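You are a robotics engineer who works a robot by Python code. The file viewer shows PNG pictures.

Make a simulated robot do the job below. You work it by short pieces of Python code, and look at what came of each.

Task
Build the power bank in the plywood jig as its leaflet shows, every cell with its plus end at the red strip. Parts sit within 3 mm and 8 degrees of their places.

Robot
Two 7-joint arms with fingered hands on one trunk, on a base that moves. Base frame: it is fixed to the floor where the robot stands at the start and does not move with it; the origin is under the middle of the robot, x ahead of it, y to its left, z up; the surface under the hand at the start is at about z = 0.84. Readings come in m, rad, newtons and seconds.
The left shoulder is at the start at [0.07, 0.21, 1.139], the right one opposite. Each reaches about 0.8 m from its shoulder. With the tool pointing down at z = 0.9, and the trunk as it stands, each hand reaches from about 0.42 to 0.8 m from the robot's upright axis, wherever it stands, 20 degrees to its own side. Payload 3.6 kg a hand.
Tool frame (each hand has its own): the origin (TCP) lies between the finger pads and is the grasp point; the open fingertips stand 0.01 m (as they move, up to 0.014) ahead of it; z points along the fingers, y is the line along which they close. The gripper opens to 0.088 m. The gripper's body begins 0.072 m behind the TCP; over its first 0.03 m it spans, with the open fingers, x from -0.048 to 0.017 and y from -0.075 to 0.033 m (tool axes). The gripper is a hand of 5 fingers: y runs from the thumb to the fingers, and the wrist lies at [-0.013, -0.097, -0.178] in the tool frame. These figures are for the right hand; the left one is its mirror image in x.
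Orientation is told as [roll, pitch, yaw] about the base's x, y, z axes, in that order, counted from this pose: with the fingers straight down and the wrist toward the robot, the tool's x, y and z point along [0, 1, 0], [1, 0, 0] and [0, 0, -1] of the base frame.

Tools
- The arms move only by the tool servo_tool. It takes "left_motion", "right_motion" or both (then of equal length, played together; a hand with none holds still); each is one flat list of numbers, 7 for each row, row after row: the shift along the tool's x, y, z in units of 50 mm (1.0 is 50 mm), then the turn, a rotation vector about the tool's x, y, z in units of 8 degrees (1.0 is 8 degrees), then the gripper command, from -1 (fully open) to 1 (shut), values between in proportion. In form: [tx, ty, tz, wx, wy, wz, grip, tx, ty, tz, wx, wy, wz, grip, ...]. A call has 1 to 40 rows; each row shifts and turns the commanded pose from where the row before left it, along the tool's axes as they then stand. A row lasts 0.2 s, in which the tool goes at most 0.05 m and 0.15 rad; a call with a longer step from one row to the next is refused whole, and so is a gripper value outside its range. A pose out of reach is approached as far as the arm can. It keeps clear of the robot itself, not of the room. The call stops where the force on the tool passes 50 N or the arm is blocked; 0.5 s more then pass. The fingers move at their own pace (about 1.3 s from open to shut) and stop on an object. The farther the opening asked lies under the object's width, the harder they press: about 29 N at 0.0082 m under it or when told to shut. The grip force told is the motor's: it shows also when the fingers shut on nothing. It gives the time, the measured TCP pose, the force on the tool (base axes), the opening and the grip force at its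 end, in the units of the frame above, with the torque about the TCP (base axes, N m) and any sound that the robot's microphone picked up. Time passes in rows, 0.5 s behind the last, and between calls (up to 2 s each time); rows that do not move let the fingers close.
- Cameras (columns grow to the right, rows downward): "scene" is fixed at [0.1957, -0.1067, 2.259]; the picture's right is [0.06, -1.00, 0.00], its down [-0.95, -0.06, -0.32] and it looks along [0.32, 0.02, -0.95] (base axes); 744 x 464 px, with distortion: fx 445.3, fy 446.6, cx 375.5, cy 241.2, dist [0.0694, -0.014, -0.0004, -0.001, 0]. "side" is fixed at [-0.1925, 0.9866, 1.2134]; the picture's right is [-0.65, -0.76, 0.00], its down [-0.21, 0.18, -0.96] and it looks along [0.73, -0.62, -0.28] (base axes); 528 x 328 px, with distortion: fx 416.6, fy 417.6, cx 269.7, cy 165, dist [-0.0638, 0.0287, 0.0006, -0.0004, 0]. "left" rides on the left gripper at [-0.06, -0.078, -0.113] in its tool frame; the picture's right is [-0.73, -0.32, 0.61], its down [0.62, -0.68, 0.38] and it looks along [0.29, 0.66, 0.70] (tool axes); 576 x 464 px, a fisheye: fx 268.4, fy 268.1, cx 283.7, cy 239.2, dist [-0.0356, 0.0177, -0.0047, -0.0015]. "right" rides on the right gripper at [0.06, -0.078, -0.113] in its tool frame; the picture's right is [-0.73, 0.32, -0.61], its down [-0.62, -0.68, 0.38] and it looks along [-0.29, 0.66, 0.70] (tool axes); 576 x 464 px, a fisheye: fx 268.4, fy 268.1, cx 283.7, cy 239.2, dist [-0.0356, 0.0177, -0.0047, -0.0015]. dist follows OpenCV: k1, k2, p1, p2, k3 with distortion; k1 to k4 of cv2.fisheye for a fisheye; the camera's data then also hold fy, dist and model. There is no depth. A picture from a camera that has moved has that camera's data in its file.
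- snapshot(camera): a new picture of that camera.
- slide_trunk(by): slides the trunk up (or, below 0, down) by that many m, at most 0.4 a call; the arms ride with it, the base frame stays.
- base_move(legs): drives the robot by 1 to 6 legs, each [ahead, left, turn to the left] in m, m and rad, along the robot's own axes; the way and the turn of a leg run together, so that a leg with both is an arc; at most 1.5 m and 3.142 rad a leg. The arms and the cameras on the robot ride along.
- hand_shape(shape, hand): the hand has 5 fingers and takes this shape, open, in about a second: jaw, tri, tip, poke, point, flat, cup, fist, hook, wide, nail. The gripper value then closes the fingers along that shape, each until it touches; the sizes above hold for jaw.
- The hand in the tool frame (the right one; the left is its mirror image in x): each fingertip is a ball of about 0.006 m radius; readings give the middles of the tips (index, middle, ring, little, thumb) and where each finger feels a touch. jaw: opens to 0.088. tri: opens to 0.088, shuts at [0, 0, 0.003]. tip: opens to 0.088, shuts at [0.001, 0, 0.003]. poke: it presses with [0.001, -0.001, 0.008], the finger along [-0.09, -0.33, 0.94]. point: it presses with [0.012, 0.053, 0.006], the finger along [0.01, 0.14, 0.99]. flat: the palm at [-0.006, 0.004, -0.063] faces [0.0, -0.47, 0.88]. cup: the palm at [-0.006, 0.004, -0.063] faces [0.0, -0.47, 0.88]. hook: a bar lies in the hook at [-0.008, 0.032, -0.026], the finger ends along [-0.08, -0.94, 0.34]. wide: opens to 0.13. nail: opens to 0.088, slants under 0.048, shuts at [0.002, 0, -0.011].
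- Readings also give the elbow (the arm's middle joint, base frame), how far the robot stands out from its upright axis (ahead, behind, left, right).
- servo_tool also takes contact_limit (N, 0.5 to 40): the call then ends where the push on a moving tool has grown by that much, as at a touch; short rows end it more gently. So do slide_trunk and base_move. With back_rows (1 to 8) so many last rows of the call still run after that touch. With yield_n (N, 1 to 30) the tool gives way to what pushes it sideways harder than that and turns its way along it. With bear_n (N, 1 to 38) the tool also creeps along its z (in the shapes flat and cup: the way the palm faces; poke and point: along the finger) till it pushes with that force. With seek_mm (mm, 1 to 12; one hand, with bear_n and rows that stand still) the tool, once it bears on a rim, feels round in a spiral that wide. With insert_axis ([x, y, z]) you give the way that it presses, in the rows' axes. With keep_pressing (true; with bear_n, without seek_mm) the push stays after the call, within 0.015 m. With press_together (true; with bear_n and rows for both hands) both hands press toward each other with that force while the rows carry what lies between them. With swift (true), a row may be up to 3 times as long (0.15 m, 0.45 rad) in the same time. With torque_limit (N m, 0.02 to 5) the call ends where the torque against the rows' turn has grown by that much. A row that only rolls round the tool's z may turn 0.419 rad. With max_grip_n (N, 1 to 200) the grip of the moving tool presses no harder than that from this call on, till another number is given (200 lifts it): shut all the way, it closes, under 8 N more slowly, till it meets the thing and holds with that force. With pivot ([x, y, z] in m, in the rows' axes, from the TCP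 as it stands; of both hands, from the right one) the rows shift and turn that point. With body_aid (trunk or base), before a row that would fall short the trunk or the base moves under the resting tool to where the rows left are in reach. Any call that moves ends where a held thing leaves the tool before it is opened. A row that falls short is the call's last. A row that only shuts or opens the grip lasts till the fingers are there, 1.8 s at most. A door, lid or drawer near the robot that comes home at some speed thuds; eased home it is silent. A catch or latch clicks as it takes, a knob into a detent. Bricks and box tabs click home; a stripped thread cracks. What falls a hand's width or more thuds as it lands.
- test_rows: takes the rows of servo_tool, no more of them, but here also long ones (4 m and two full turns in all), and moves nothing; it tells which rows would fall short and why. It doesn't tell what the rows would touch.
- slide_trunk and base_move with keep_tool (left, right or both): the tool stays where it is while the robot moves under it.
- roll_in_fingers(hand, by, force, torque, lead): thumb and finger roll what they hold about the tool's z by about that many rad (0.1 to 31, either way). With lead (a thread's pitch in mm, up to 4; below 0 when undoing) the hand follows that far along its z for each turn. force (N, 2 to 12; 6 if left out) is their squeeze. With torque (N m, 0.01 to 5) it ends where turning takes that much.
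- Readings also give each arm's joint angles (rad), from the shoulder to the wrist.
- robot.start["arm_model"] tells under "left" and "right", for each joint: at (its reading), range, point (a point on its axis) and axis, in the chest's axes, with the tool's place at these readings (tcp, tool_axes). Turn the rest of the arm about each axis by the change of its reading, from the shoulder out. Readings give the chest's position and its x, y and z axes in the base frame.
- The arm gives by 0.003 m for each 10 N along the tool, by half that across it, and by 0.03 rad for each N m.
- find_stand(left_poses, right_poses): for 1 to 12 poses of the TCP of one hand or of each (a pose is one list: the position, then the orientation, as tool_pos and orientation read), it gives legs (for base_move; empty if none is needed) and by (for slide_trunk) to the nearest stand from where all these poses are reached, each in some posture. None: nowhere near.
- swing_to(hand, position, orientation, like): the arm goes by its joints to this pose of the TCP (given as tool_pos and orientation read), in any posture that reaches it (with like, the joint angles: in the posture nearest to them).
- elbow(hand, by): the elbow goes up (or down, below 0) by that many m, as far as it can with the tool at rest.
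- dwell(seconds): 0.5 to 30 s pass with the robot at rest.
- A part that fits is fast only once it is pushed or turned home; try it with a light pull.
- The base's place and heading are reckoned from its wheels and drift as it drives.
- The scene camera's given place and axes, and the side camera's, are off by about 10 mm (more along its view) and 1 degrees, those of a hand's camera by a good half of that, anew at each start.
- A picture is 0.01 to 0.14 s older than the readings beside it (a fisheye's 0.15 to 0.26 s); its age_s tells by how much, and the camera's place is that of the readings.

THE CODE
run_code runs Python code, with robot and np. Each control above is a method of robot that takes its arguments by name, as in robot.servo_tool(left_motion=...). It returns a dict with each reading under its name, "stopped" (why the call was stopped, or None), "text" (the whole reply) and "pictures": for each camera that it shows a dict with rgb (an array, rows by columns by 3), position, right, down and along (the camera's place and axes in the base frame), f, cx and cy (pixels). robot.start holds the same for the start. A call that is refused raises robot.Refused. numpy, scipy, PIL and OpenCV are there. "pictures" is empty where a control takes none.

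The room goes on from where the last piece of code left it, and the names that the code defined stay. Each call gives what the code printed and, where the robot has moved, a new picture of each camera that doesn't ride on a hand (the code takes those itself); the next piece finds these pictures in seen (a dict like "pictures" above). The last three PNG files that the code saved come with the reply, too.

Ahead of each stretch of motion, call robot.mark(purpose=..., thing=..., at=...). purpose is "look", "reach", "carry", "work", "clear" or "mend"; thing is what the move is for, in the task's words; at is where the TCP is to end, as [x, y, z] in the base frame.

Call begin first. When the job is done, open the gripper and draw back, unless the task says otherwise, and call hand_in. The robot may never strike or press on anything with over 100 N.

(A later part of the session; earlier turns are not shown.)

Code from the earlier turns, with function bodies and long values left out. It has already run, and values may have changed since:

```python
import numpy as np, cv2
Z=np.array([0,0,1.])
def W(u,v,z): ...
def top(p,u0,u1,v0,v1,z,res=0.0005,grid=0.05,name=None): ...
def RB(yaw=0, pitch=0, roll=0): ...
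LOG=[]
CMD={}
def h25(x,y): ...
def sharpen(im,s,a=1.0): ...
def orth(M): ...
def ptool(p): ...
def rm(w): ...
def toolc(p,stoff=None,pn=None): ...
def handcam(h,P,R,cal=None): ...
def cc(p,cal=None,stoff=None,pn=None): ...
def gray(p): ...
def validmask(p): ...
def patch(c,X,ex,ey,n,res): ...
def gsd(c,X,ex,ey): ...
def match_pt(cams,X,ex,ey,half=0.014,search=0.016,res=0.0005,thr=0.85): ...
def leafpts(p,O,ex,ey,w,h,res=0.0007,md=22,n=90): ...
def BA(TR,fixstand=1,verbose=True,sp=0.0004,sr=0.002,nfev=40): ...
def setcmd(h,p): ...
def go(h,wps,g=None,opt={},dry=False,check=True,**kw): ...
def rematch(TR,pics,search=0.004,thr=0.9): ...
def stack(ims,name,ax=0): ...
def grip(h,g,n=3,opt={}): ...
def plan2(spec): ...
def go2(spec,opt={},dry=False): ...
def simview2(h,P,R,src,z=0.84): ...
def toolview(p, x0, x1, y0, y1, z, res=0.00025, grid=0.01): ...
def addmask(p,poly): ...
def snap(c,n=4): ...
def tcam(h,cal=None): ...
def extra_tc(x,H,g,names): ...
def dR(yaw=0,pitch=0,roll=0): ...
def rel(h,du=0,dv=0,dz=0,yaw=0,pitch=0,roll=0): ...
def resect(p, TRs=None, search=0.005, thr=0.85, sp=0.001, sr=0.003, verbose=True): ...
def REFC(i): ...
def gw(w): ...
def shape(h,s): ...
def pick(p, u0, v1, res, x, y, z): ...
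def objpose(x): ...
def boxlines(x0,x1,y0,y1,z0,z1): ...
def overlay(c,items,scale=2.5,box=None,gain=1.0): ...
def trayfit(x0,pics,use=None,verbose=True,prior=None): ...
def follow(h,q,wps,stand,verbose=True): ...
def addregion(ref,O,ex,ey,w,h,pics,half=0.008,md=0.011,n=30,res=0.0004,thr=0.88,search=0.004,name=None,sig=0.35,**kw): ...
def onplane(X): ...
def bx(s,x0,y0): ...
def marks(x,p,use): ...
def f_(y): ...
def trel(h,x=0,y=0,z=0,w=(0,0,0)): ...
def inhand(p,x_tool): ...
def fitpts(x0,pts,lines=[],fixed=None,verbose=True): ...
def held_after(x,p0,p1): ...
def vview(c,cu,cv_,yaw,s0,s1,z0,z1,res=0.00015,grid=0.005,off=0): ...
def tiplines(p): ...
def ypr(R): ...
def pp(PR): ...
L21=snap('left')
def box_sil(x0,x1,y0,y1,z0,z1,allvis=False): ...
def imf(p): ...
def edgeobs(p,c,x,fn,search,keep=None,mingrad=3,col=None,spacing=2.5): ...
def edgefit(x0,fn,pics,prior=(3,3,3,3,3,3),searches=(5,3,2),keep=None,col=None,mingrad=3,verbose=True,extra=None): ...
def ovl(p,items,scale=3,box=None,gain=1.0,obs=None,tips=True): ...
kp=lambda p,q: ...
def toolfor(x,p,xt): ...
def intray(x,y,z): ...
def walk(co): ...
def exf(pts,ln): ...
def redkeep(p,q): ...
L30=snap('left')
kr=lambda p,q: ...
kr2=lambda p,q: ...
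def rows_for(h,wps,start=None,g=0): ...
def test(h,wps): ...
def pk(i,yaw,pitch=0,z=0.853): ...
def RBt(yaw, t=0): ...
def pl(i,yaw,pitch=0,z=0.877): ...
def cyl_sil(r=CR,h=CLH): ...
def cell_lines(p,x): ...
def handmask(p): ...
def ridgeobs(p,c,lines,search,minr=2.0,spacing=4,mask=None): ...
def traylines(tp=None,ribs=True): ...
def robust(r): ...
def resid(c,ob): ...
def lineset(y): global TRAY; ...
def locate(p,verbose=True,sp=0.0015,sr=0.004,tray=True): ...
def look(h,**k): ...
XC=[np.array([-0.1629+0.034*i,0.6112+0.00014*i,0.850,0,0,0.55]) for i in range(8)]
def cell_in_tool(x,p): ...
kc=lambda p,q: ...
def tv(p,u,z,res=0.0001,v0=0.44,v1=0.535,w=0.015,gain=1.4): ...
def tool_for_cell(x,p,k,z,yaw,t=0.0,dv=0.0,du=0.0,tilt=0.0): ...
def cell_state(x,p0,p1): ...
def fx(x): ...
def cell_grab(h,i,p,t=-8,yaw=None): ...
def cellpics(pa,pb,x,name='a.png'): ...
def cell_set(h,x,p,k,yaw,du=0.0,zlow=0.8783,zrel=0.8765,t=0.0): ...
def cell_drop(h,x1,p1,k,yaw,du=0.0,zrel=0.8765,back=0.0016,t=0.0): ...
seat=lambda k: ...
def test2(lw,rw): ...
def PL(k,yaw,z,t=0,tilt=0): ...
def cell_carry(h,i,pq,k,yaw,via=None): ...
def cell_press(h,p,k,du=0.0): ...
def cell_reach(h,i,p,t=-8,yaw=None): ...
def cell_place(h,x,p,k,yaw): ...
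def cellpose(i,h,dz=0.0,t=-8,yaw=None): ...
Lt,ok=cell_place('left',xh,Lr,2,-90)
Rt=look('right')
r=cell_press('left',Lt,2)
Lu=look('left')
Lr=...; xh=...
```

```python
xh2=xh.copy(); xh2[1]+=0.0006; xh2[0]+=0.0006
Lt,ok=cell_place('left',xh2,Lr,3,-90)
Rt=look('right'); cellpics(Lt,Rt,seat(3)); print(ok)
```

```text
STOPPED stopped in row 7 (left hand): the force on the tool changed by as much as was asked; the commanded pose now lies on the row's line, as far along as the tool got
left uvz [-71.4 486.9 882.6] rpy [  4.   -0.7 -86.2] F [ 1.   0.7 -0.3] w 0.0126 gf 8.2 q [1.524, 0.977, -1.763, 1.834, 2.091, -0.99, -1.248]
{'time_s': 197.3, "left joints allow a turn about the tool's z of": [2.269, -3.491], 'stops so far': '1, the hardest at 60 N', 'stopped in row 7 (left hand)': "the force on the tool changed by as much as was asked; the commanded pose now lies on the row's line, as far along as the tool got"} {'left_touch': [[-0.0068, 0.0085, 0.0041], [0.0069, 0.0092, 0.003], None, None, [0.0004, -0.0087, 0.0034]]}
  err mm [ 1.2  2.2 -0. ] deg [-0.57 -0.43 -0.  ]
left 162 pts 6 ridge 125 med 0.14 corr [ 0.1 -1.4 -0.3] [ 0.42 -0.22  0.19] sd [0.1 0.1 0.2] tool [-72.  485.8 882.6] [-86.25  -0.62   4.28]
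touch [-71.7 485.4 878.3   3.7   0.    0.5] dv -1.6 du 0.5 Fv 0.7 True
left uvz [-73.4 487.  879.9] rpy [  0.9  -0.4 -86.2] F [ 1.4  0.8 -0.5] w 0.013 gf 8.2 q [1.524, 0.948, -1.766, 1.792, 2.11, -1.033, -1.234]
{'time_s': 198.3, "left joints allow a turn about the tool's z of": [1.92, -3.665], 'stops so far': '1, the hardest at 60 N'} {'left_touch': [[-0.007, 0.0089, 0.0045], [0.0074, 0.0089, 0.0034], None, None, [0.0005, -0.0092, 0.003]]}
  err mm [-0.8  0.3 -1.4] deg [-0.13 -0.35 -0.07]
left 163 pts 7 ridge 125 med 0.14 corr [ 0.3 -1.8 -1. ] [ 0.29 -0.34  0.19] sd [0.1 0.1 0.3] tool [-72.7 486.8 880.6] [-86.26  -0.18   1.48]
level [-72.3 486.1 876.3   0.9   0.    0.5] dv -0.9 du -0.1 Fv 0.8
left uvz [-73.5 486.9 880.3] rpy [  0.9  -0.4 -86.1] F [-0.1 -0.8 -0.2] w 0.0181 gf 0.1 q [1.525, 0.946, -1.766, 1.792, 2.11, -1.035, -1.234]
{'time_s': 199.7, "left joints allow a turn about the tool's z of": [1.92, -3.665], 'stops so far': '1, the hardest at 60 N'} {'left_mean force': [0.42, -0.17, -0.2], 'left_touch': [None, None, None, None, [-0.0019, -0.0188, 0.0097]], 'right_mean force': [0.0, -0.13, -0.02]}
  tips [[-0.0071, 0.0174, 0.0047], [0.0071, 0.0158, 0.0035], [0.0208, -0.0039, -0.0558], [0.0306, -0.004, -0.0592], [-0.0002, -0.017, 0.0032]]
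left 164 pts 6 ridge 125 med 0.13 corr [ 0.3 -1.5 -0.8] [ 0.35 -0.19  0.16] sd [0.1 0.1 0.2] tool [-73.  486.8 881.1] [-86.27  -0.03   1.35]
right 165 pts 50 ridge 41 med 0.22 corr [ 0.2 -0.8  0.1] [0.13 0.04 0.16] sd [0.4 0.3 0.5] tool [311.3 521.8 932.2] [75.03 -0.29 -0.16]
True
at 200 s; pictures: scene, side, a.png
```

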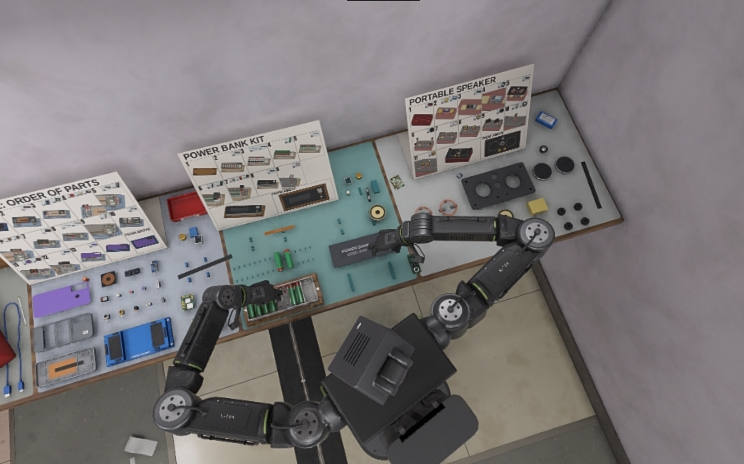

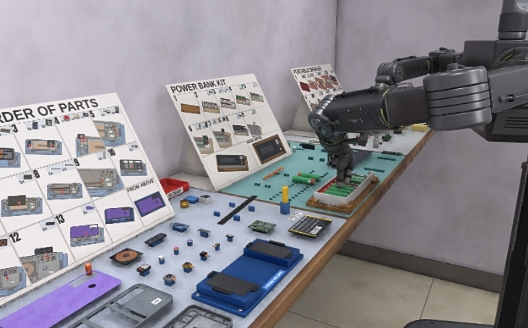

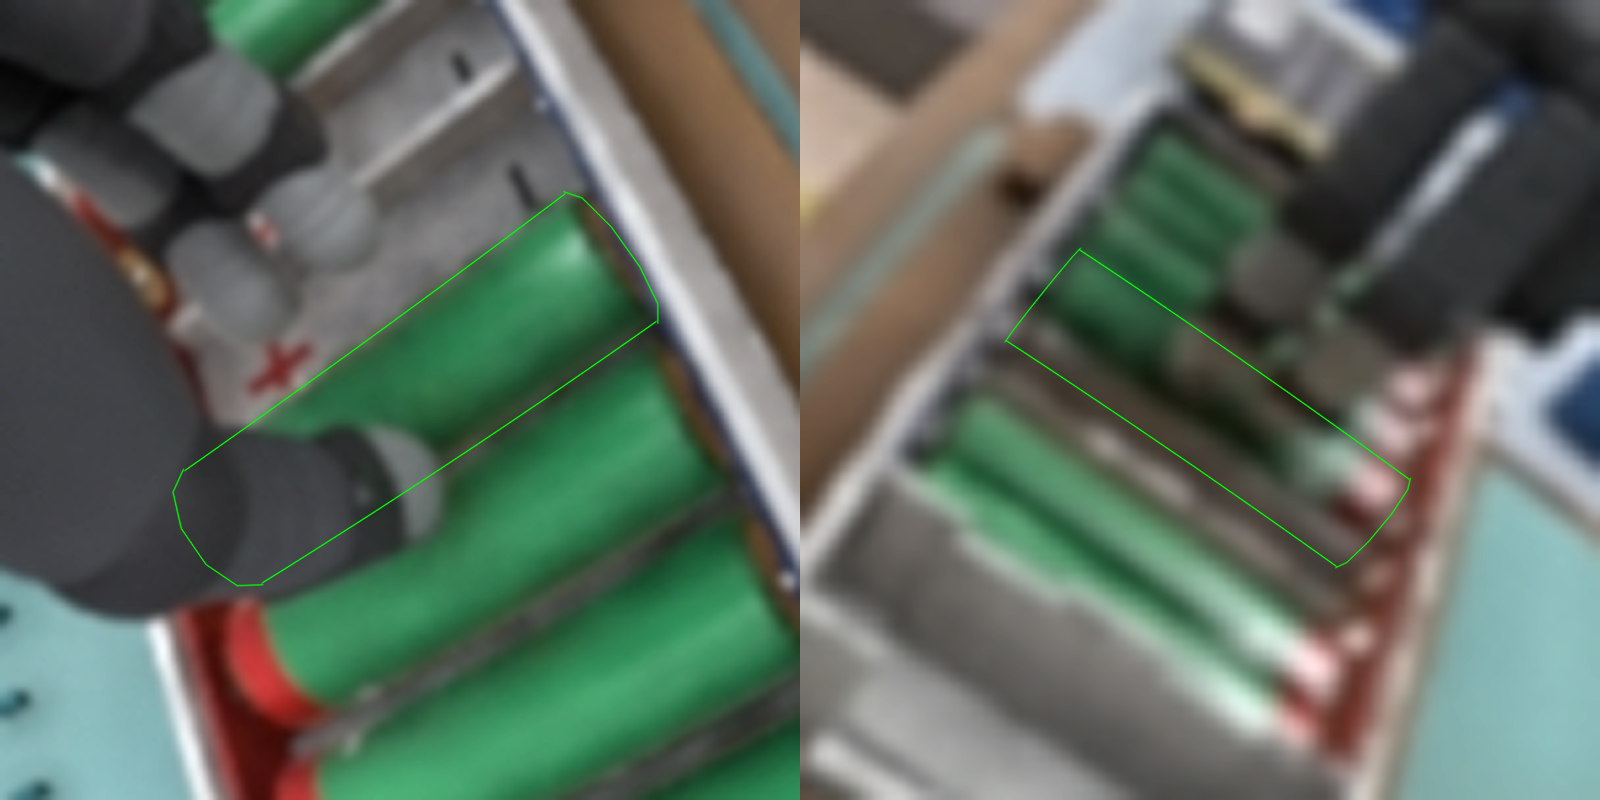

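```python
r=cell_press('left',Lt,3)
Lu=look('left')
if r.get('heard')=='snap':
    Lp=cell_reach('left',4,Lu)
    cellpics(Lp,None,XC[4],'b.png')
    Lq=cell_grab('left',4,Lp)
    Lr,xh=cell_carry('left',4,Lq,4,90)
    Rr_=look('right'); cellpics(Lr,Rr_,xh)
```

```text
left uvz [-71.6 486.5 884. ] rpy [  0.9  -0.4 -86.1] F [ 0.2 -0.9 -0.2] w 0.0067 gf 0.1 q [1.531, 0.948, -1.763, 1.799, 2.11, -1.038, -1.225]
{'time_s': 200.8, "left joints allow a turn about the tool's z of": [1.92, -3.665], 'stops so far': '1, the hardest at 60 N'} {}
  err mm [ 0.6 -0.5 -1.5] deg [-0.41 -0.4   0.14]
STOPPED stopped in row 5 (left hand): the force on the tool changed by as much as was asked; the commanded pose now lies on the row's line, as far along as the tool got
left uvz [-71.1 486.6 877.4] rpy [  1.1  -0.3 -86.2] F [-1.4 -0.6  3.2] w 0.0024 gf 0.1 q [1.51, 0.942, -1.761, 1.792, 2.1, -1.026, -1.232]
{'time_s': 202.6, "left joints allow a turn about the tool's z of": [2.094, -3.665], 'heard': 'snap', 'stops so far': '1, the hardest at 60 N', 'stopped in row 5 (left hand)': "the force on the tool changed by as much as was asked; the commanded pose now lies on the row's line, as far along as the tool got"} {'left_touch': [None, [0.006, 0.0061, 0.0092], None, None, [-0.0005, -0.0062, 0.0072]]}
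  err mm [ 1.1 -0.5  5.4] deg [-0.18 -0.27  0.09]
HEARD snap
left 166 pts 5 ridge 95 med 0.07 corr [1.1 1.1 0.7] [ 0.11 -0.06  0.08] sd [0.1 0.2 0.2] tool [-73.1 486.3 877.4] [-86.37  -0.27   0.99]
left uvz [-26.5 611.7 867.6] rpy [  0.1  -7.7 -86.2] F [-0.3  0.7 -0.1] w 0.0221 gf 0.0 q [1.4, 0.515, -1.621, 1.171, 2.271, -1.162, -1.422]
{'time_s': 204.7, "left joints allow a turn about the tool's z of": [0.349, -0.873], 'stops so far': '1, the hardest at 60 N'} {}
  err mm [ 1.5 -0.  -2.1] deg [0.04 0.33 0.08]
left 167 pts 2 ridge 146 med 0.06 corr [1.8 0.1 1.5] [-0.04  0.13  0.04] sd [0.1 0.4 0.5] tool [-27.  612.1 869.7] [-86.29  -7.7   -0.08]
aim (array([-28. , 611.7, 869.7]), array([-86.25,  -8.  ,  -0.  ]))
left uvz [-28.6 611.7 853.7] rpy [ -0.1  -8.3 -86.2] F [-0.9 -0.7 -0.3] w 0.0221 gf 0.0 q [1.374, 0.501, -1.632, 1.133, 2.286, -1.155, -1.463]
{'time_s': 206.1, "left joints allow a turn about the tool's z of": [0.349, -0.873], 'stops so far': '1, the hardest at 60 N'} {'left_touch': [None, [0.0068, 0.0309, 0.0008], None, None, None]}
  err mm [-0.6 -0.  -2. ] deg [-0.1  -0.26  0.06]
left uvz [-28.5 611.8 853.4] rpy [  0.   -8.3 -86.1] F [ 0.7  0.2 -0.3] w 0.0154 gf 8.4 q [1.372, 0.501, -1.632, 1.131, 2.285, -1.155, -1.464]
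{'time_s': 207.2, "left joints allow a turn about the tool's z of": [0.349, -0.873], 'stops so far': '1, the hardest at 60 N'} {'left_mean force': [-0.23, -0.42, 0.69], 'left_touch': [[-0.0069, 0.0078, 0.0033], [0.0079, 0.0093, 0.002], None, None, [-0.0003, -0.0101, 0.0028]], 'right_mean force': [0.06, -0.34, 0.06]}
  tips [[-0.0072, 0.0123, 0.0028], [0.0067, 0.0124, 0.003], [0.0212, -0.0059, -0.05], [0.0302, -0.0072, -0.0538], [0.0001, -0.0139, 0.0017]]
left 168 pts 3 ridge 151 med 0.06 corr [ 1.4  0.6 -0.2] [0.14 0.04 0.16] sd [0.1 0.3 0.3] tool [-28.4 612.6 855. ] [-86.28  -8.1   -0.13]
left uvz [-46.6 486.4 891.3] rpy [-3.6  0.3 94. ] F [ 0.   0.4 -0.8] w 0.0136 gf 7.8 q [2.096, 0.194, -2.391, 2.04, 1.587, -1.36, 2.958]
{'time_s': 212.8, "left joints allow a turn about the tool's z of": [2.094, -0.349], 'stops so far': '1, the hardest at 60 N'} {'left_touch': [[-0.006, 0.0074, 0.0036], [0.008, 0.0069, 0.004], None, None, [-0.0002, -0.0107, 0.0034]]}
  err mm [ 2.8 -1.2 -1.8] deg [-0.03 -0.03  0.31]
left 169 pts 14 ridge 141 med 0.15 corr [ 1.3 -1.3 -0.6] [-0.31 -0.1  -0.59] sd [0.1 0.1 0.2] tool [-46.9 485.2 891.8] [93.21  0.81 -3.52]
[-47.6 486.4 886.7   3.9   0.    0.1] slot -50.1 487.2
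right 170 pts 49 ridge 39 med 0.19 corr [ 0.3 -1.   0.2] [0.11 0.   0.13] sd [0.4 0.3 0.5] tool [312.  522.  932.2] [75.01 -0.3  -0.19]
at 213 s; pictures: scene, side, b.png, a.png
```

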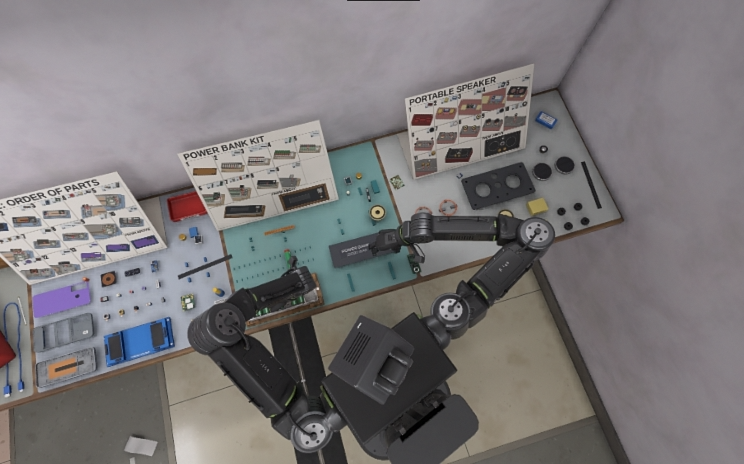

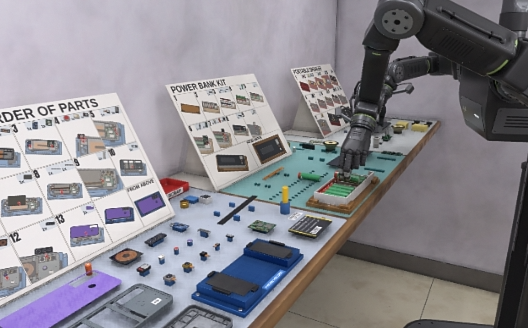

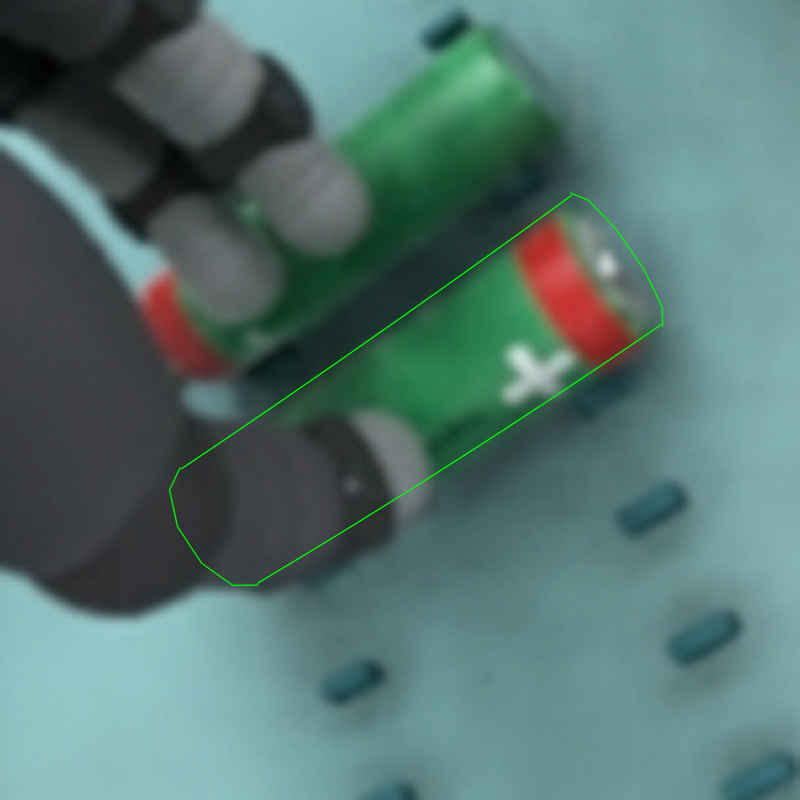

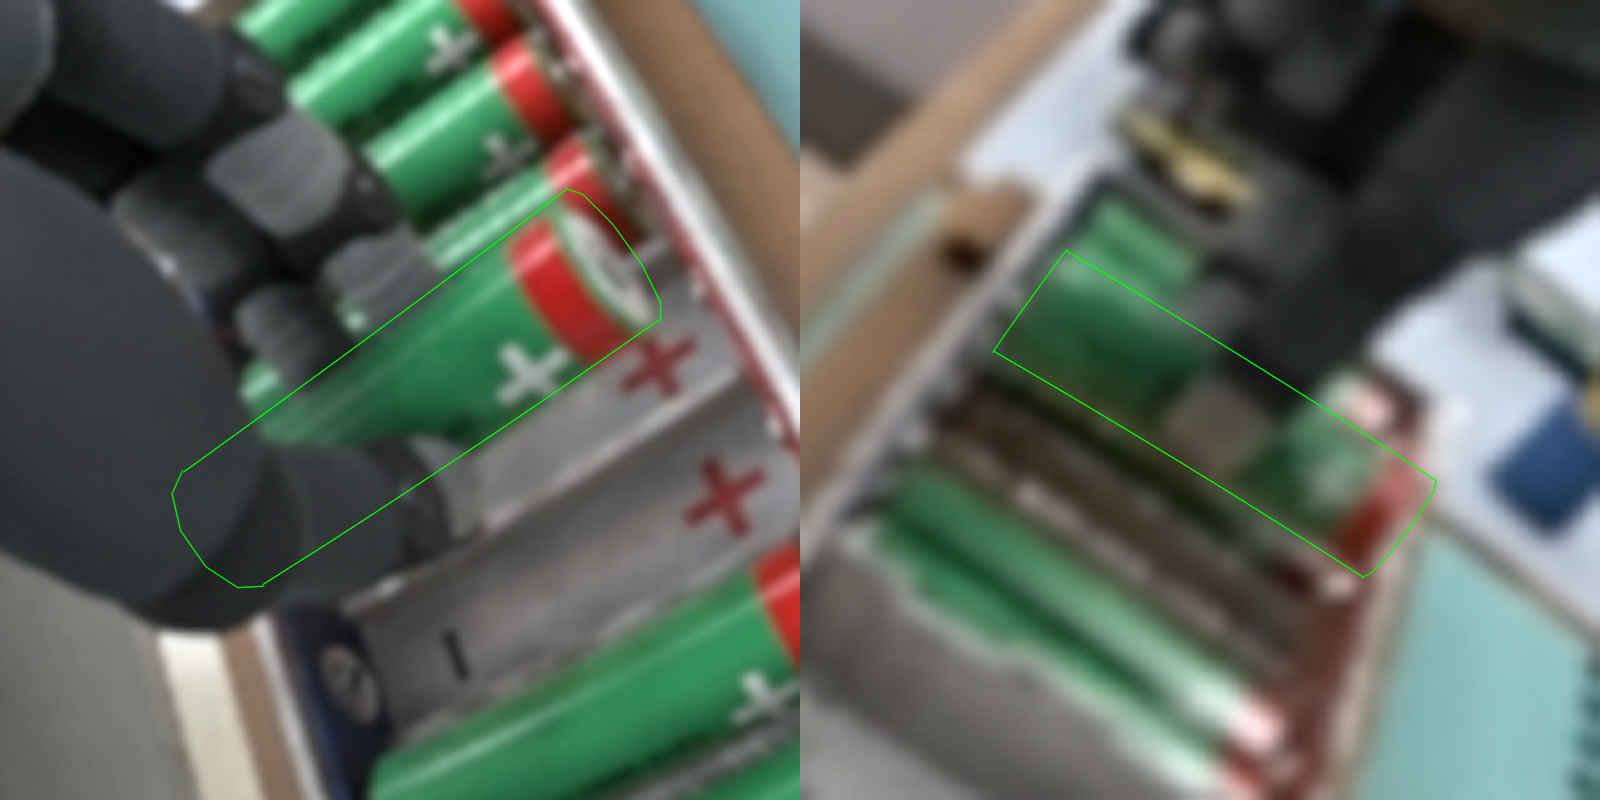

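```python
xh2=xh.copy(); xh2[1]-=0.0008; xh2[0]+=0.0007
Lt,ok=cell_place('left',xh2,Lr,4,90)
Rt=look('right'); cellpics(Lt,Rt,seat(4)); print(ok)
```

```text
left uvz [-50.5 487.3 883.6] rpy [-4.1 -0.1 94.5] F [ 0.5  0.7 -0.4] w 0.013 gf 7.7 q [2.077, 0.188, -2.405, 2.033, 1.564, -1.353, 2.981]
{'time_s': 214.4, "left joints allow a turn about the tool's z of": [2.094, -0.175], 'stops so far': '1, the hardest at 60 N'} {'left_touch': [[-0.0081, 0.0071, 0.0039], [0.0075, 0.008, 0.0042], None, None, [0.0006, -0.0108, 0.0025]]}
  err mm [-0.5  3.2  0.2] deg [0.4  0.4  0.77]
left 171 pts 14 ridge 142 med 0.15 corr [ 2.3 -0.4  0.6] [-0.42  0.12  0.03] sd [0.1 0.1 0.2] tool [-50.7 487.1 883.5] [94.29  0.35 -3.86]
touch [-50.7 487.5 878.4   4.2   0.    1.2] dv 0.3 du -0.6 Fv 0.7 False
left uvz [-50.2 487.4 883.4] rpy [-0.3 -0.2 93.8] F [-0.4  2.8  0.4] w 0.013 gf 8.3 q [2.065, 0.185, -2.396, 1.993, 1.611, -1.375, 2.899]
{'time_s': 215.2, "left joints allow a turn about the tool's z of": [2.094, -0.524], 'stops so far': '1, the hardest at 60 N'} {'left_touch': [[-0.0078, 0.0064, 0.0034], [0.0077, 0.0082, 0.0044], None, None, [-0.0004, -0.0106, 0.0025]]}
  err mm [-0.2  0.8  1.3] deg [0.18 0.21 0.13]
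left 172 pts 12 ridge 140 med 0.11 corr [ 1.4 -1.3  0.9] [-0.14  0.01  0.13] sd [0.1 0.1 0.2] tool [-50.4 485.5 882.5] [93.79 -0.08 -0.5 ]
level [-50.5 485.6 877.4   0.8   0.    0.6] dv -1.7 du -0.4 Fv 2.8
left uvz [-50.8 485.6 881.2] rpy [-0.3 -0.2 93.8] F [-0.1 -0.2 -0.1] w 0.0195 gf 0.1 q [2.063, 0.185, -2.398, 1.995, 1.613, -1.375, 2.897]
{'time_s': 216.8, "left joints allow a turn about the tool's z of": [2.094, -0.524], 'stops so far': '1, the hardest at 60 N'} {'left_mean force': [0.93, 0.36, -0.24], 'right_mean force': [-0.13, 0.02, 0.02]}
  tips [[-0.0077, 0.0162, 0.0035], [0.0069, 0.0169, 0.0043], [0.0205, -0.0048, -0.0477], [0.0309, -0.0063, -0.0526], [-0.0002, -0.0173, 0.0033]]
left 173 pts 11 ridge 146 med 0.14 corr [ 0.8 -1.7  0.2] [-0.37  0.13  0.13] sd [0.1 0.1 0.2] tool [-50.5 484.2 882.4] [93.79  0.02 -0.09]
right 174 pts 48 ridge 40 med 0.21 corr [-0.  -0.8  0.2] [0.12 0.02 0.15] sd [0.4 0.3 0.5] tool [311.9 521.8 932.1] [75.02 -0.31 -0.16]
True
at 217 s; pictures: scene, side, a.png
```

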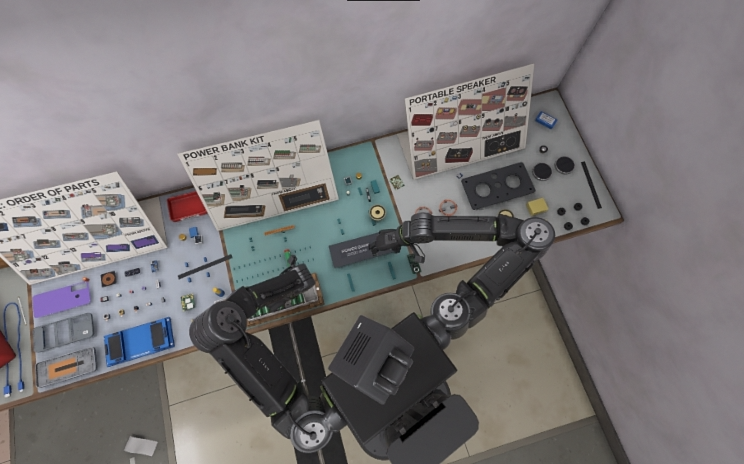

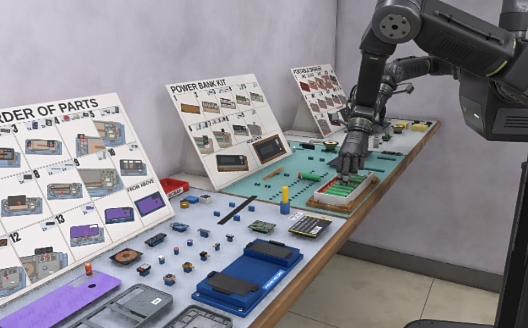

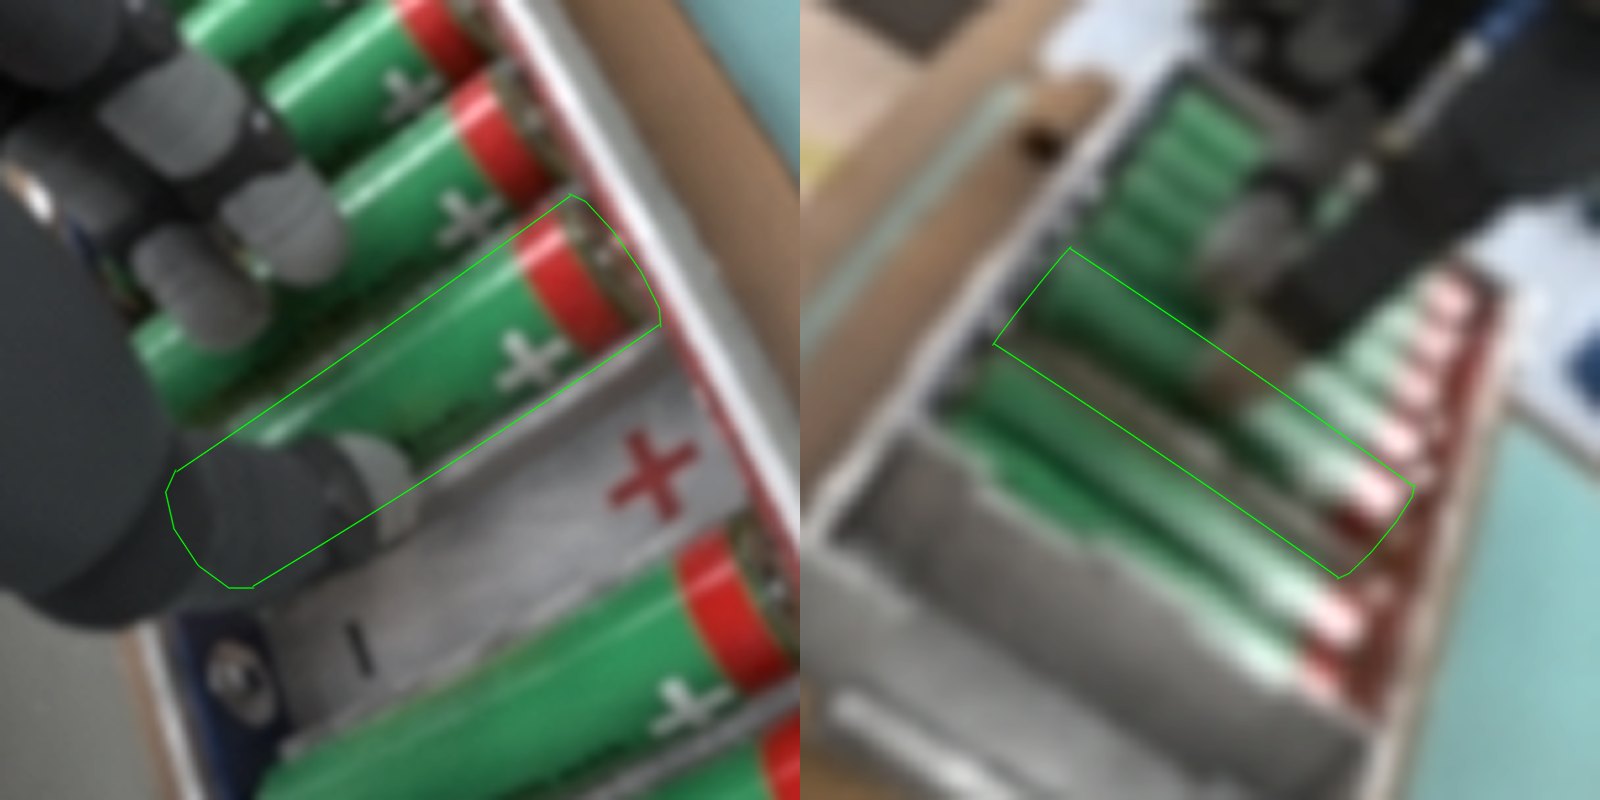

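```python
r=cell_press('left',Lt,4)
Lu=look('left'); CMD['left']=toolc(Lu)
for yw in (90,88,86):
    print(yw,test('left',[rel('left',dz=0.03),cellpose(5,'left',0.045,-2,yw),cellpose(5,'left',0.0,-3,yw),cellpose(5,'left',0.042,-3,yw),PL(5,yw,0.90,0,-4),PL(5,yw,0.883,0,-4),PL(5,yw,0.877)])[:250])
```

```text
left uvz [-50.4 488.1 884.8] rpy [-0.3 -0.2 93.8] F [-0.5 -0.3  0.3] w 0.0048 gf 8.1 q [2.068, 0.185, -2.393, 1.986, 1.618, -1.381, 2.885]
{'time_s': 217.8, "left joints allow a turn about the tool's z of": [2.094, -0.524], 'stops so far': '1, the hardest at 60 N'} {}
  err mm [-0.3  0.8 -0.7] deg [0.24 0.21 0.06]
STOPPED stopped in row 5 (left hand): the force on the tool changed by as much as was asked; the commanded pose now lies on the row's line, as far along as the tool got
left uvz [-49.3 489.8 879.5] rpy [-0.4 -0.4 94. ] F [-1.2  0.8  4.6] w 0.0007 gf 0.1 q [2.051, 0.178, -2.395, 1.976, 1.607, -1.379, 2.892]
{'time_s': 219.4, "left joints allow a turn about the tool's z of": [2.094, -0.524], 'heard': 'snap', 'stops so far': '1, the hardest at 60 N', 'stopped in row 5 (left hand)': "the force on the tool changed by as much as was asked; the commanded pose now lies on the row's line, as far along as the tool got"} {'left_touch': [None, [0.0113, 0.0057, 0.0095], None, None, None]}
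  err mm [0.7 2.6 7.5] deg [0.28 0.45 0.17]
HEARD snap
left 175 pts 10 ridge 139 med 0.13 corr [ 1.7 -1.2 -0. ] [-0.3   0.18  0.02] sd [0.1 0.1 0.2] tool [-50.4 488.1 878.7] [93.73 -0.07 -0.13]
90 every row is in reach
88 every row is in reach
86 every row is in reach
at 219 s; pictures: scene, side
```

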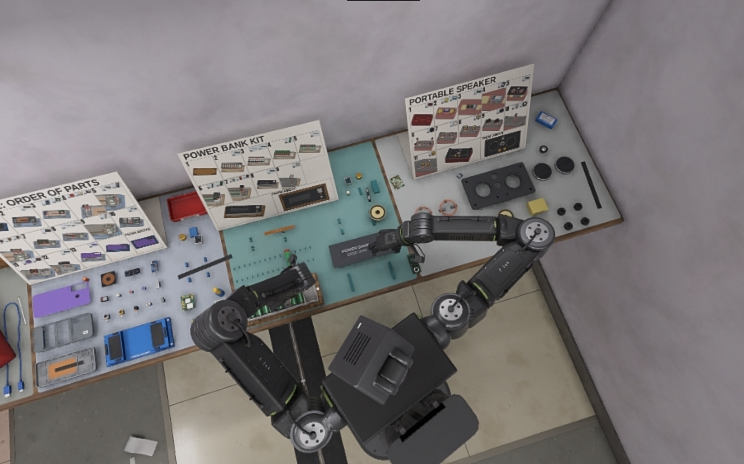

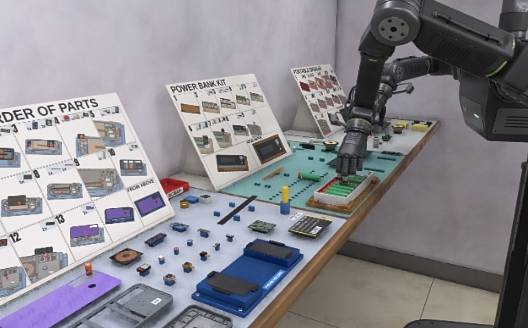

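```python
Lp=cell_reach('left',5,Lu,-3,89)
cellpics(Lp,None,XC[5],'b.png')
Lq=cell_grab('left',5,Lp,-3,89)
Lr,xh=cell_carry('left',5,Lq,5,90)
Rr_=look('right'); cellpics(Lr,Rr_,xh)
```

```text
left uvz [  8.1 614.3 868.1] rpy [ 0.1 -3.2 92.8] F [ 0.1 -0.8  0.4] w 0.0176 gf 0.1 q [1.904, -0.197, -2.447, 1.304, 1.82, -1.401, 2.557]
{'time_s': 221.9, "left joints allow a turn about the tool's z of": [1.92, -0.175], 'stops so far': '1, the hardest at 60 N'} {}
  err mm [ 0.3  2.3 -1.7] deg [-0.12  0.15  0.01]
left 176 pts 4 ridge 36 med 0.17 corr [ 1.6 -2.3 -0.2] [0.02 0.06 0.18] sd [0.4 0.3 0.2] tool [  8.7 611.2 868.4] [92.65 -3.17 -0.03]
aim (array([  7.8, 611.9, 869.8]), array([92.75, -3.  ,  0.  ]))
left uvz [  6.3 612.8 854.9] rpy [ 0.1 -3.2 92.8] F [-0.1  0.   0.4] w 0.0176 gf 0.1 q [1.866, -0.187, -2.436, 1.29, 1.784, -1.41, 2.566]
{'time_s': 223.6, "left joints allow a turn about the tool's z of": [2.094, -0.175], 'stops so far': '1, the hardest at 60 N'} {}
  err mm [-1.5  0.9 -0.9] deg [-0.12  0.15  0.01]
left uvz [  6.6 612.7 854.9] rpy [ 0.1 -3.2 92.8] F [-0.  -0.4 -0.2] w 0.0098 gf 7.9 q [1.866, -0.187, -2.436, 1.29, 1.784, -1.408, 2.566]
{'time_s': 225.0, "left joints allow a turn about the tool's z of": [2.094, -0.175], 'stops so far': '1, the hardest at 60 N'} {'left_mean force': [-0.19, -0.23, 0.26], 'left_touch': [[-0.0078, 0.0081, 0.0041], [0.0067, 0.0078, 0.0039], None, None, [-0.0003, -0.0102, 0.0037]], 'right_mean force': [-0.05, -0.13, 0.04]}
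  tips [[-0.0079, 0.0109, 0.0037], [0.0075, 0.0124, 0.0038], [0.0207, -0.0063, -0.0503], [0.0298, -0.0073, -0.0566], [-0.0009, -0.0135, 0.003]]
left 177 pts 2 ridge 26 med 0.11 corr [-0.5 -2.8 -0.5] [-0.09  0.2  -0.12] sd [0.4 0.3 0.3] tool [  6.6 611.7 855.7] [92.59 -3.12  0.15]
left uvz [-29.2 489.1 892.6] rpy [-3.7  0.2 92.9] F [ 0.2 -1.2  0.1] w 0.0098 gf 7.7 q [2.145, 0.089, -2.423, 2.028, 1.655, -1.285, 2.967]
{'time_s': 227.0, "left joints allow a turn about the tool's z of": [2.094, -0.349], 'stops so far': '1, the hardest at 60 N'} {'left_touch': [[-0.0084, 0.008, 0.0037], [0.0071, 0.0072, 0.0042], None, None, [0.0005, -0.0104, 0.0044]]}
  err mm [-0.4  0.7 -1. ] deg [0.02 0.04 0.26]
left 178 pts 10 ridge 126 med 0.15 corr [ 2.  -0.4 -0.2] [-0.33 -0.09  0.03] sd [0.1 0.1 0.2] tool [-29.1 488.9 893.4] [92.67  0.72 -3.78]
[-28.3 489.5 887.8   4.1   0.    0.7] slot -28.0 487.5
right 179 pts 48 ridge 36 med 0.24 corr [-0.4 -1.1 -0.6] [ 0.09 -0.03  0.16] sd [0.4 0.3 0.5] tool [311.8 521.9 932.2] [75.03 -0.3  -0.14]
at 227 s; pictures: scene, side, b.png, a.png
```

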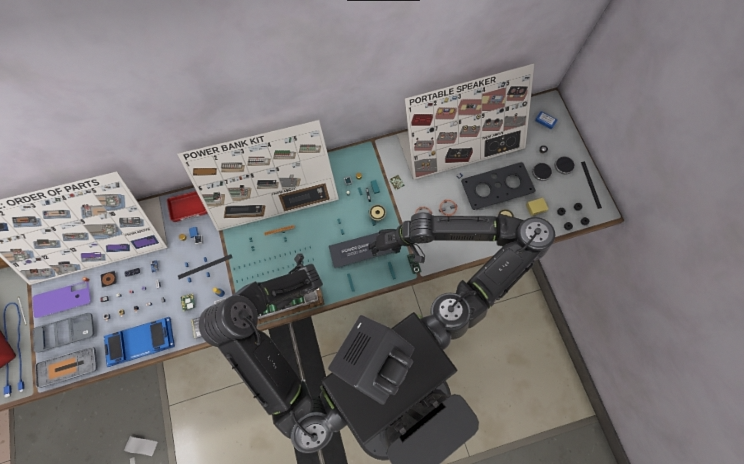

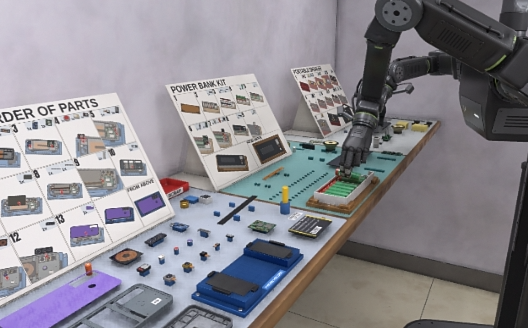

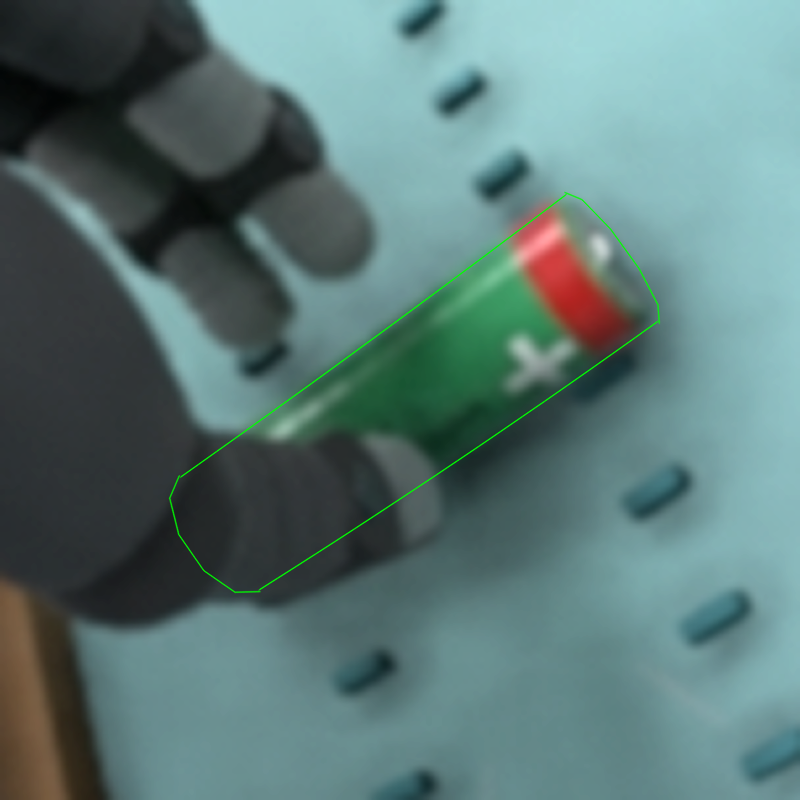

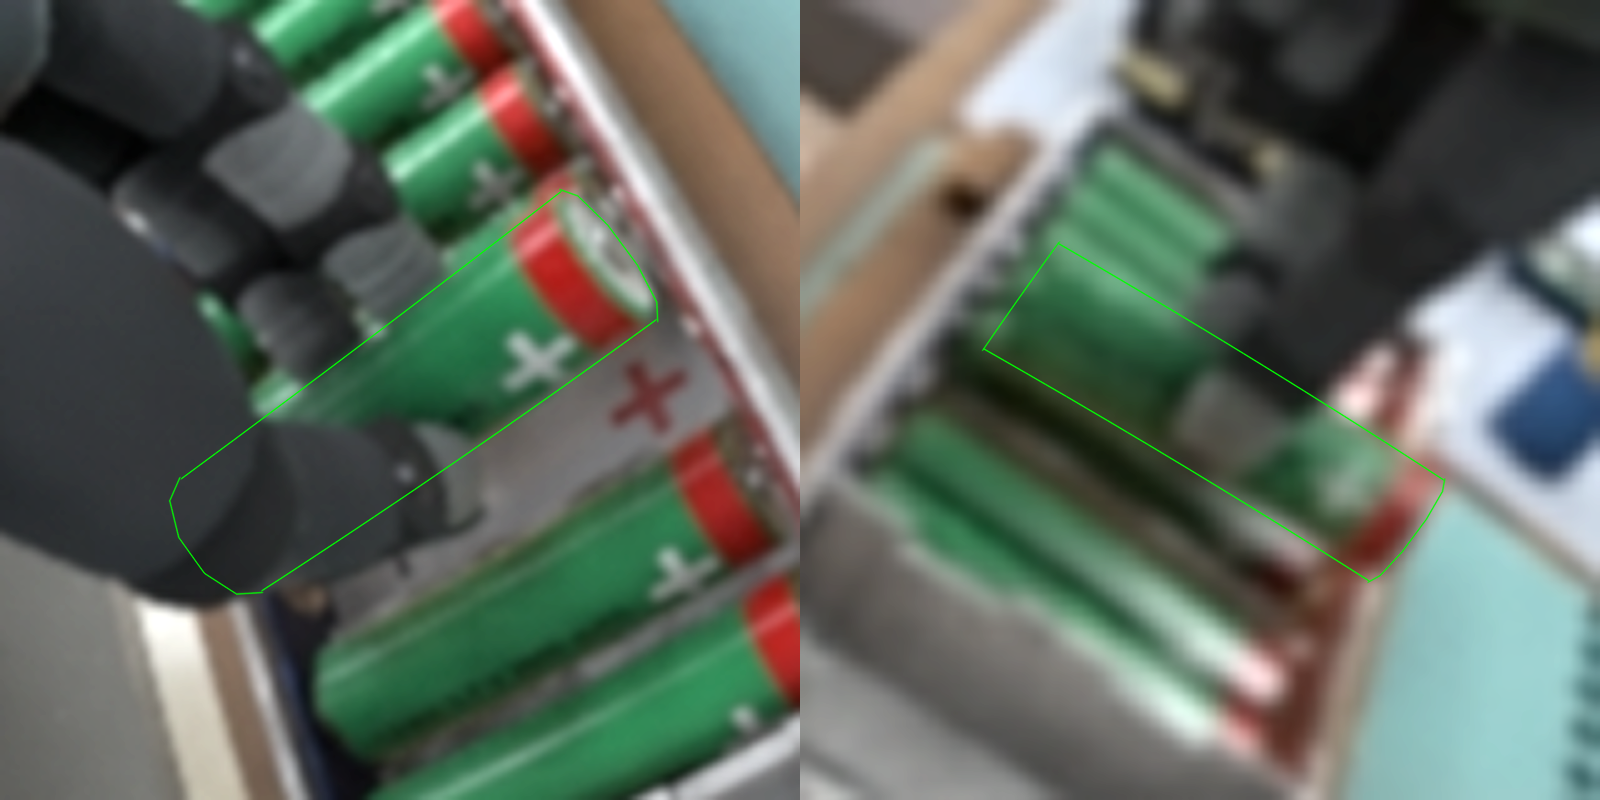

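```python
Lt,ok=cell_place('left',xh,Lr,5,90)
Rt=look('right'); cellpics(Lt,Rt,seat(5)); print(ok)
```

```text
left uvz [-28.2 486.  884.1] rpy [-3.9 -0.2 92.8] F [-1.   1.9 -0.2] w 0.0099 gf 8.2 q [2.126, 0.073, -2.431, 2.032, 1.637, -1.281, 2.997]
{'time_s': 228.6, "left joints allow a turn about the tool's z of": [2.269, -0.175], 'stops so far': '1, the hardest at 60 N'} {'left_touch': [[-0.0077, 0.0087, 0.0047], [0.007, 0.008, 0.0039], None, None, [0.0002, -0.01, 0.0043]]}
  err mm [0.6 2.  0.2] deg [0.17 0.39 0.15]
left 180 pts 10 ridge 132 med 0.16 corr [ 0.4 -2.2  0.3] [-0.39  0.03  0.13] sd [0.1 0.1 0.2] tool [-28.1 485.1 884.3] [92.73  0.25 -3.86]
touch [-27.3 485.7 878.7   4.1   0.    0.7] dv -1.7 du 0.7 Fv 1.9 False
left uvz [-29.3 486.7 882. ] rpy [-0.2 -0.5 92.8] F [ 0.2  0.2 -0.2] w 0.0099 gf 8.1 q [2.103, 0.073, -2.426, 1.979, 1.688, -1.309, 2.906]
{'time_s': 229.6, "left joints allow a turn about the tool's z of": [2.094, -0.524], 'stops so far': '1, the hardest at 60 N'} {'left_touch': [[-0.0082, 0.0081, 0.004], [0.0074, 0.0081, 0.0038], None, None, [-0.0007, -0.0084, 0.0041]]}
  err mm [-0.6 -0.6 -0.7] deg [-0.06  0.48  0.2 ]
left 181 pts 7 ridge 132 med 0.14 corr [ 0.3 -3.  -0.4] [-0.29  0.    0.19] sd [0.1 0.1 0.2] tool [-28.5 485.3 882.2] [92.66 -0.1  -0.05]
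level [-27.7 485.5 876.6   0.3   0.    0.6] dv -1.9 du 0.3 Fv 0.2
left uvz [-29.5 486.8 882.2] rpy [-0.2 -0.5 92.7] F [0.6 0.5 0.3] w 0.0181 gf 0.1 q [2.103, 0.073, -2.426, 1.979, 1.688, -1.309, 2.906]
{'time_s': 231.3, "left joints allow a turn about the tool's z of": [2.094, -0.524], 'stops so far': '1, the hardest at 60 N'} {'left_mean force': [0.24, 0.03, -0.1], 'right_mean force': [0.16, -0.11, -0.03]}
  tips [[-0.0075, 0.0169, 0.0045], [0.0077, 0.0172, 0.0033], [0.0205, -0.0055, -0.0469], [0.031, -0.0073, -0.0537], [0.0003, -0.0178, 0.0032]]
left 182 pts 1 ridge 125 med 0.09 corr [ 0.6 -3.  -0.6] [-0.46 -0.1   0.14] sd [0.1 0.1 0.2] tool [-28.5 485.7 882.2] [92.6   0.1  -0.11]
right 183 pts 48 ridge 37 med 0.24 corr [-0.2 -1.4 -0.6] [ 0.09 -0.02  0.14] sd [0.4 0.3 0.5] tool [312.  521.9 932.3] [75.02 -0.29 -0.14]
True
at 231 s; pictures: scene, side, a.png
```

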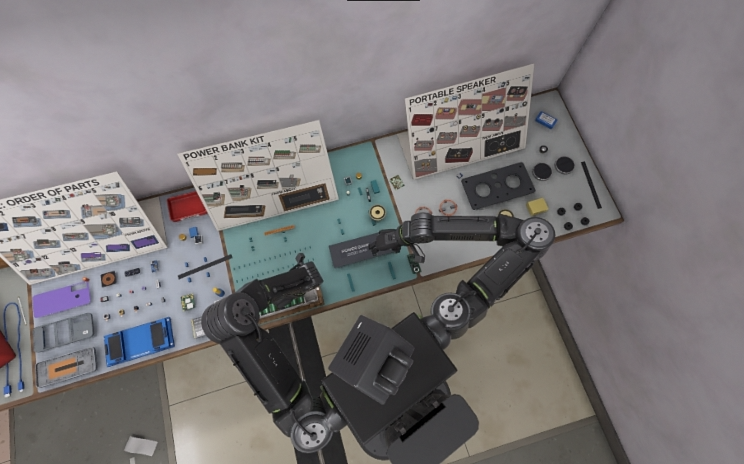

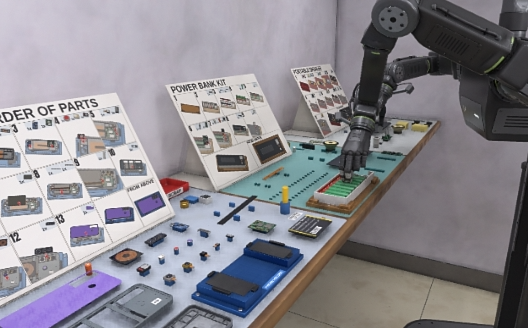

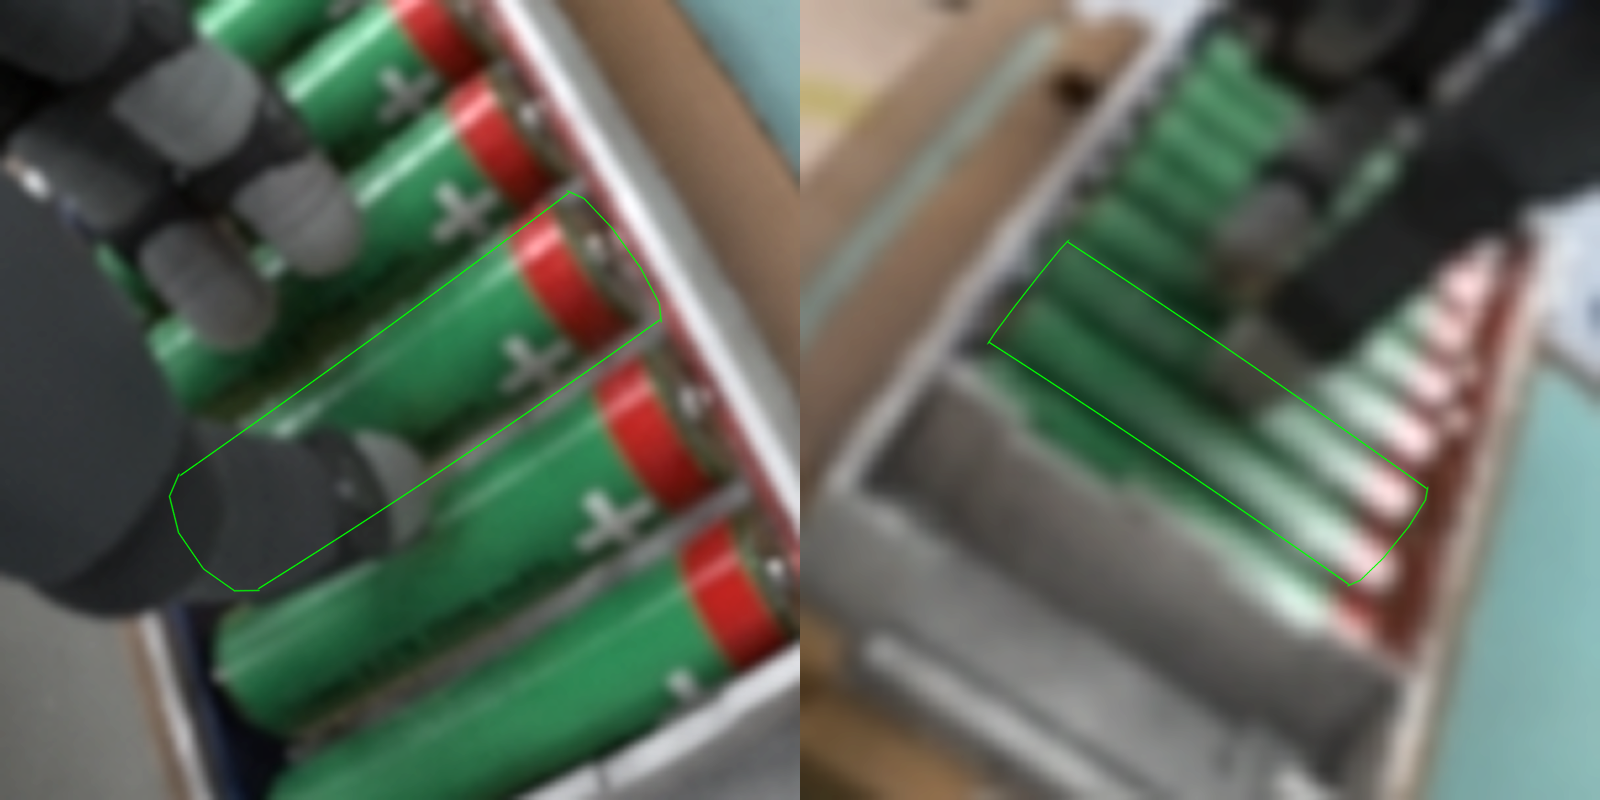

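```python
r=cell_press('left',Lt,5)
Lu=look('left')
ids=[q for q in LOG if q['cam']=='left'] if not isinstance(LOG,dict) else None
Lf=[q for q in LOG if q['id']==93][0]
top(cc(L30),-0.37,-0.14,0.60,0.73,0.843,0.0002,0.01,'a.png')
top(cc(Lf),-0.37,-0.14,0.60,0.73,0.843,0.0002,0.01,'b.png')
top(cc(L21),-0.37,-0.14,0.60,0.73,0.843,0.0002,0.01,'c.png')
```

```text
left uvz [-28.  488.8 886.1] rpy [-0.2 -0.5 92.7] F [-0.6 -0.2  0. ] w 0.0056 gf 4.9 q [2.112, 0.077, -2.419, 1.976, 1.696, -1.316, 2.894]
{'time_s': 232.4, "left joints allow a turn about the tool's z of": [2.094, -0.524], 'stops so far': '1, the hardest at 60 N'} {}
  err mm [-0.1  1.3  0.6] deg [0.03 0.56 0.1 ]
STOPPED stopped in row 5 (left hand): the force on the tool changed by as much as was asked; the commanded pose now lies on the row's line, as far along as the tool got
left uvz [-28.4 488.4 878.2] rpy [-0.2 -0.5 92.7] F [-0.8  0.4  1.2] w 0.0027 gf 0.1 q [2.091, 0.07, -2.426, 1.967, 1.681, -1.311, 2.906]
{'time_s': 234.1, "left joints allow a turn about the tool's z of": [2.094, -0.524], 'heard': 'snap', 'stops so far': '1, the hardest at 60 N', 'stopped in row 5 (left hand)': "the force on the tool changed by as much as was asked; the commanded pose now lies on the row's line, as far along as the tool got"} {'left_touch': [None, [0.0095, 0.0068, 0.0099], None, None, None]}
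  err mm [-0.4  0.9  6.2] deg [0.03 0.61 0.1 ]
HEARD snap
left 184 pts 7 ridge 132 med 0.17 corr [ 1.9 -2.3 -0.1] [-0.38  0.12  0.06] sd [0.1 0.1 0.2] tool [-28.5 487.8 878.4] [92.63 -0.15  0.22]
at 234 s; pictures: scene, side, a.png, b.png, c.png
```

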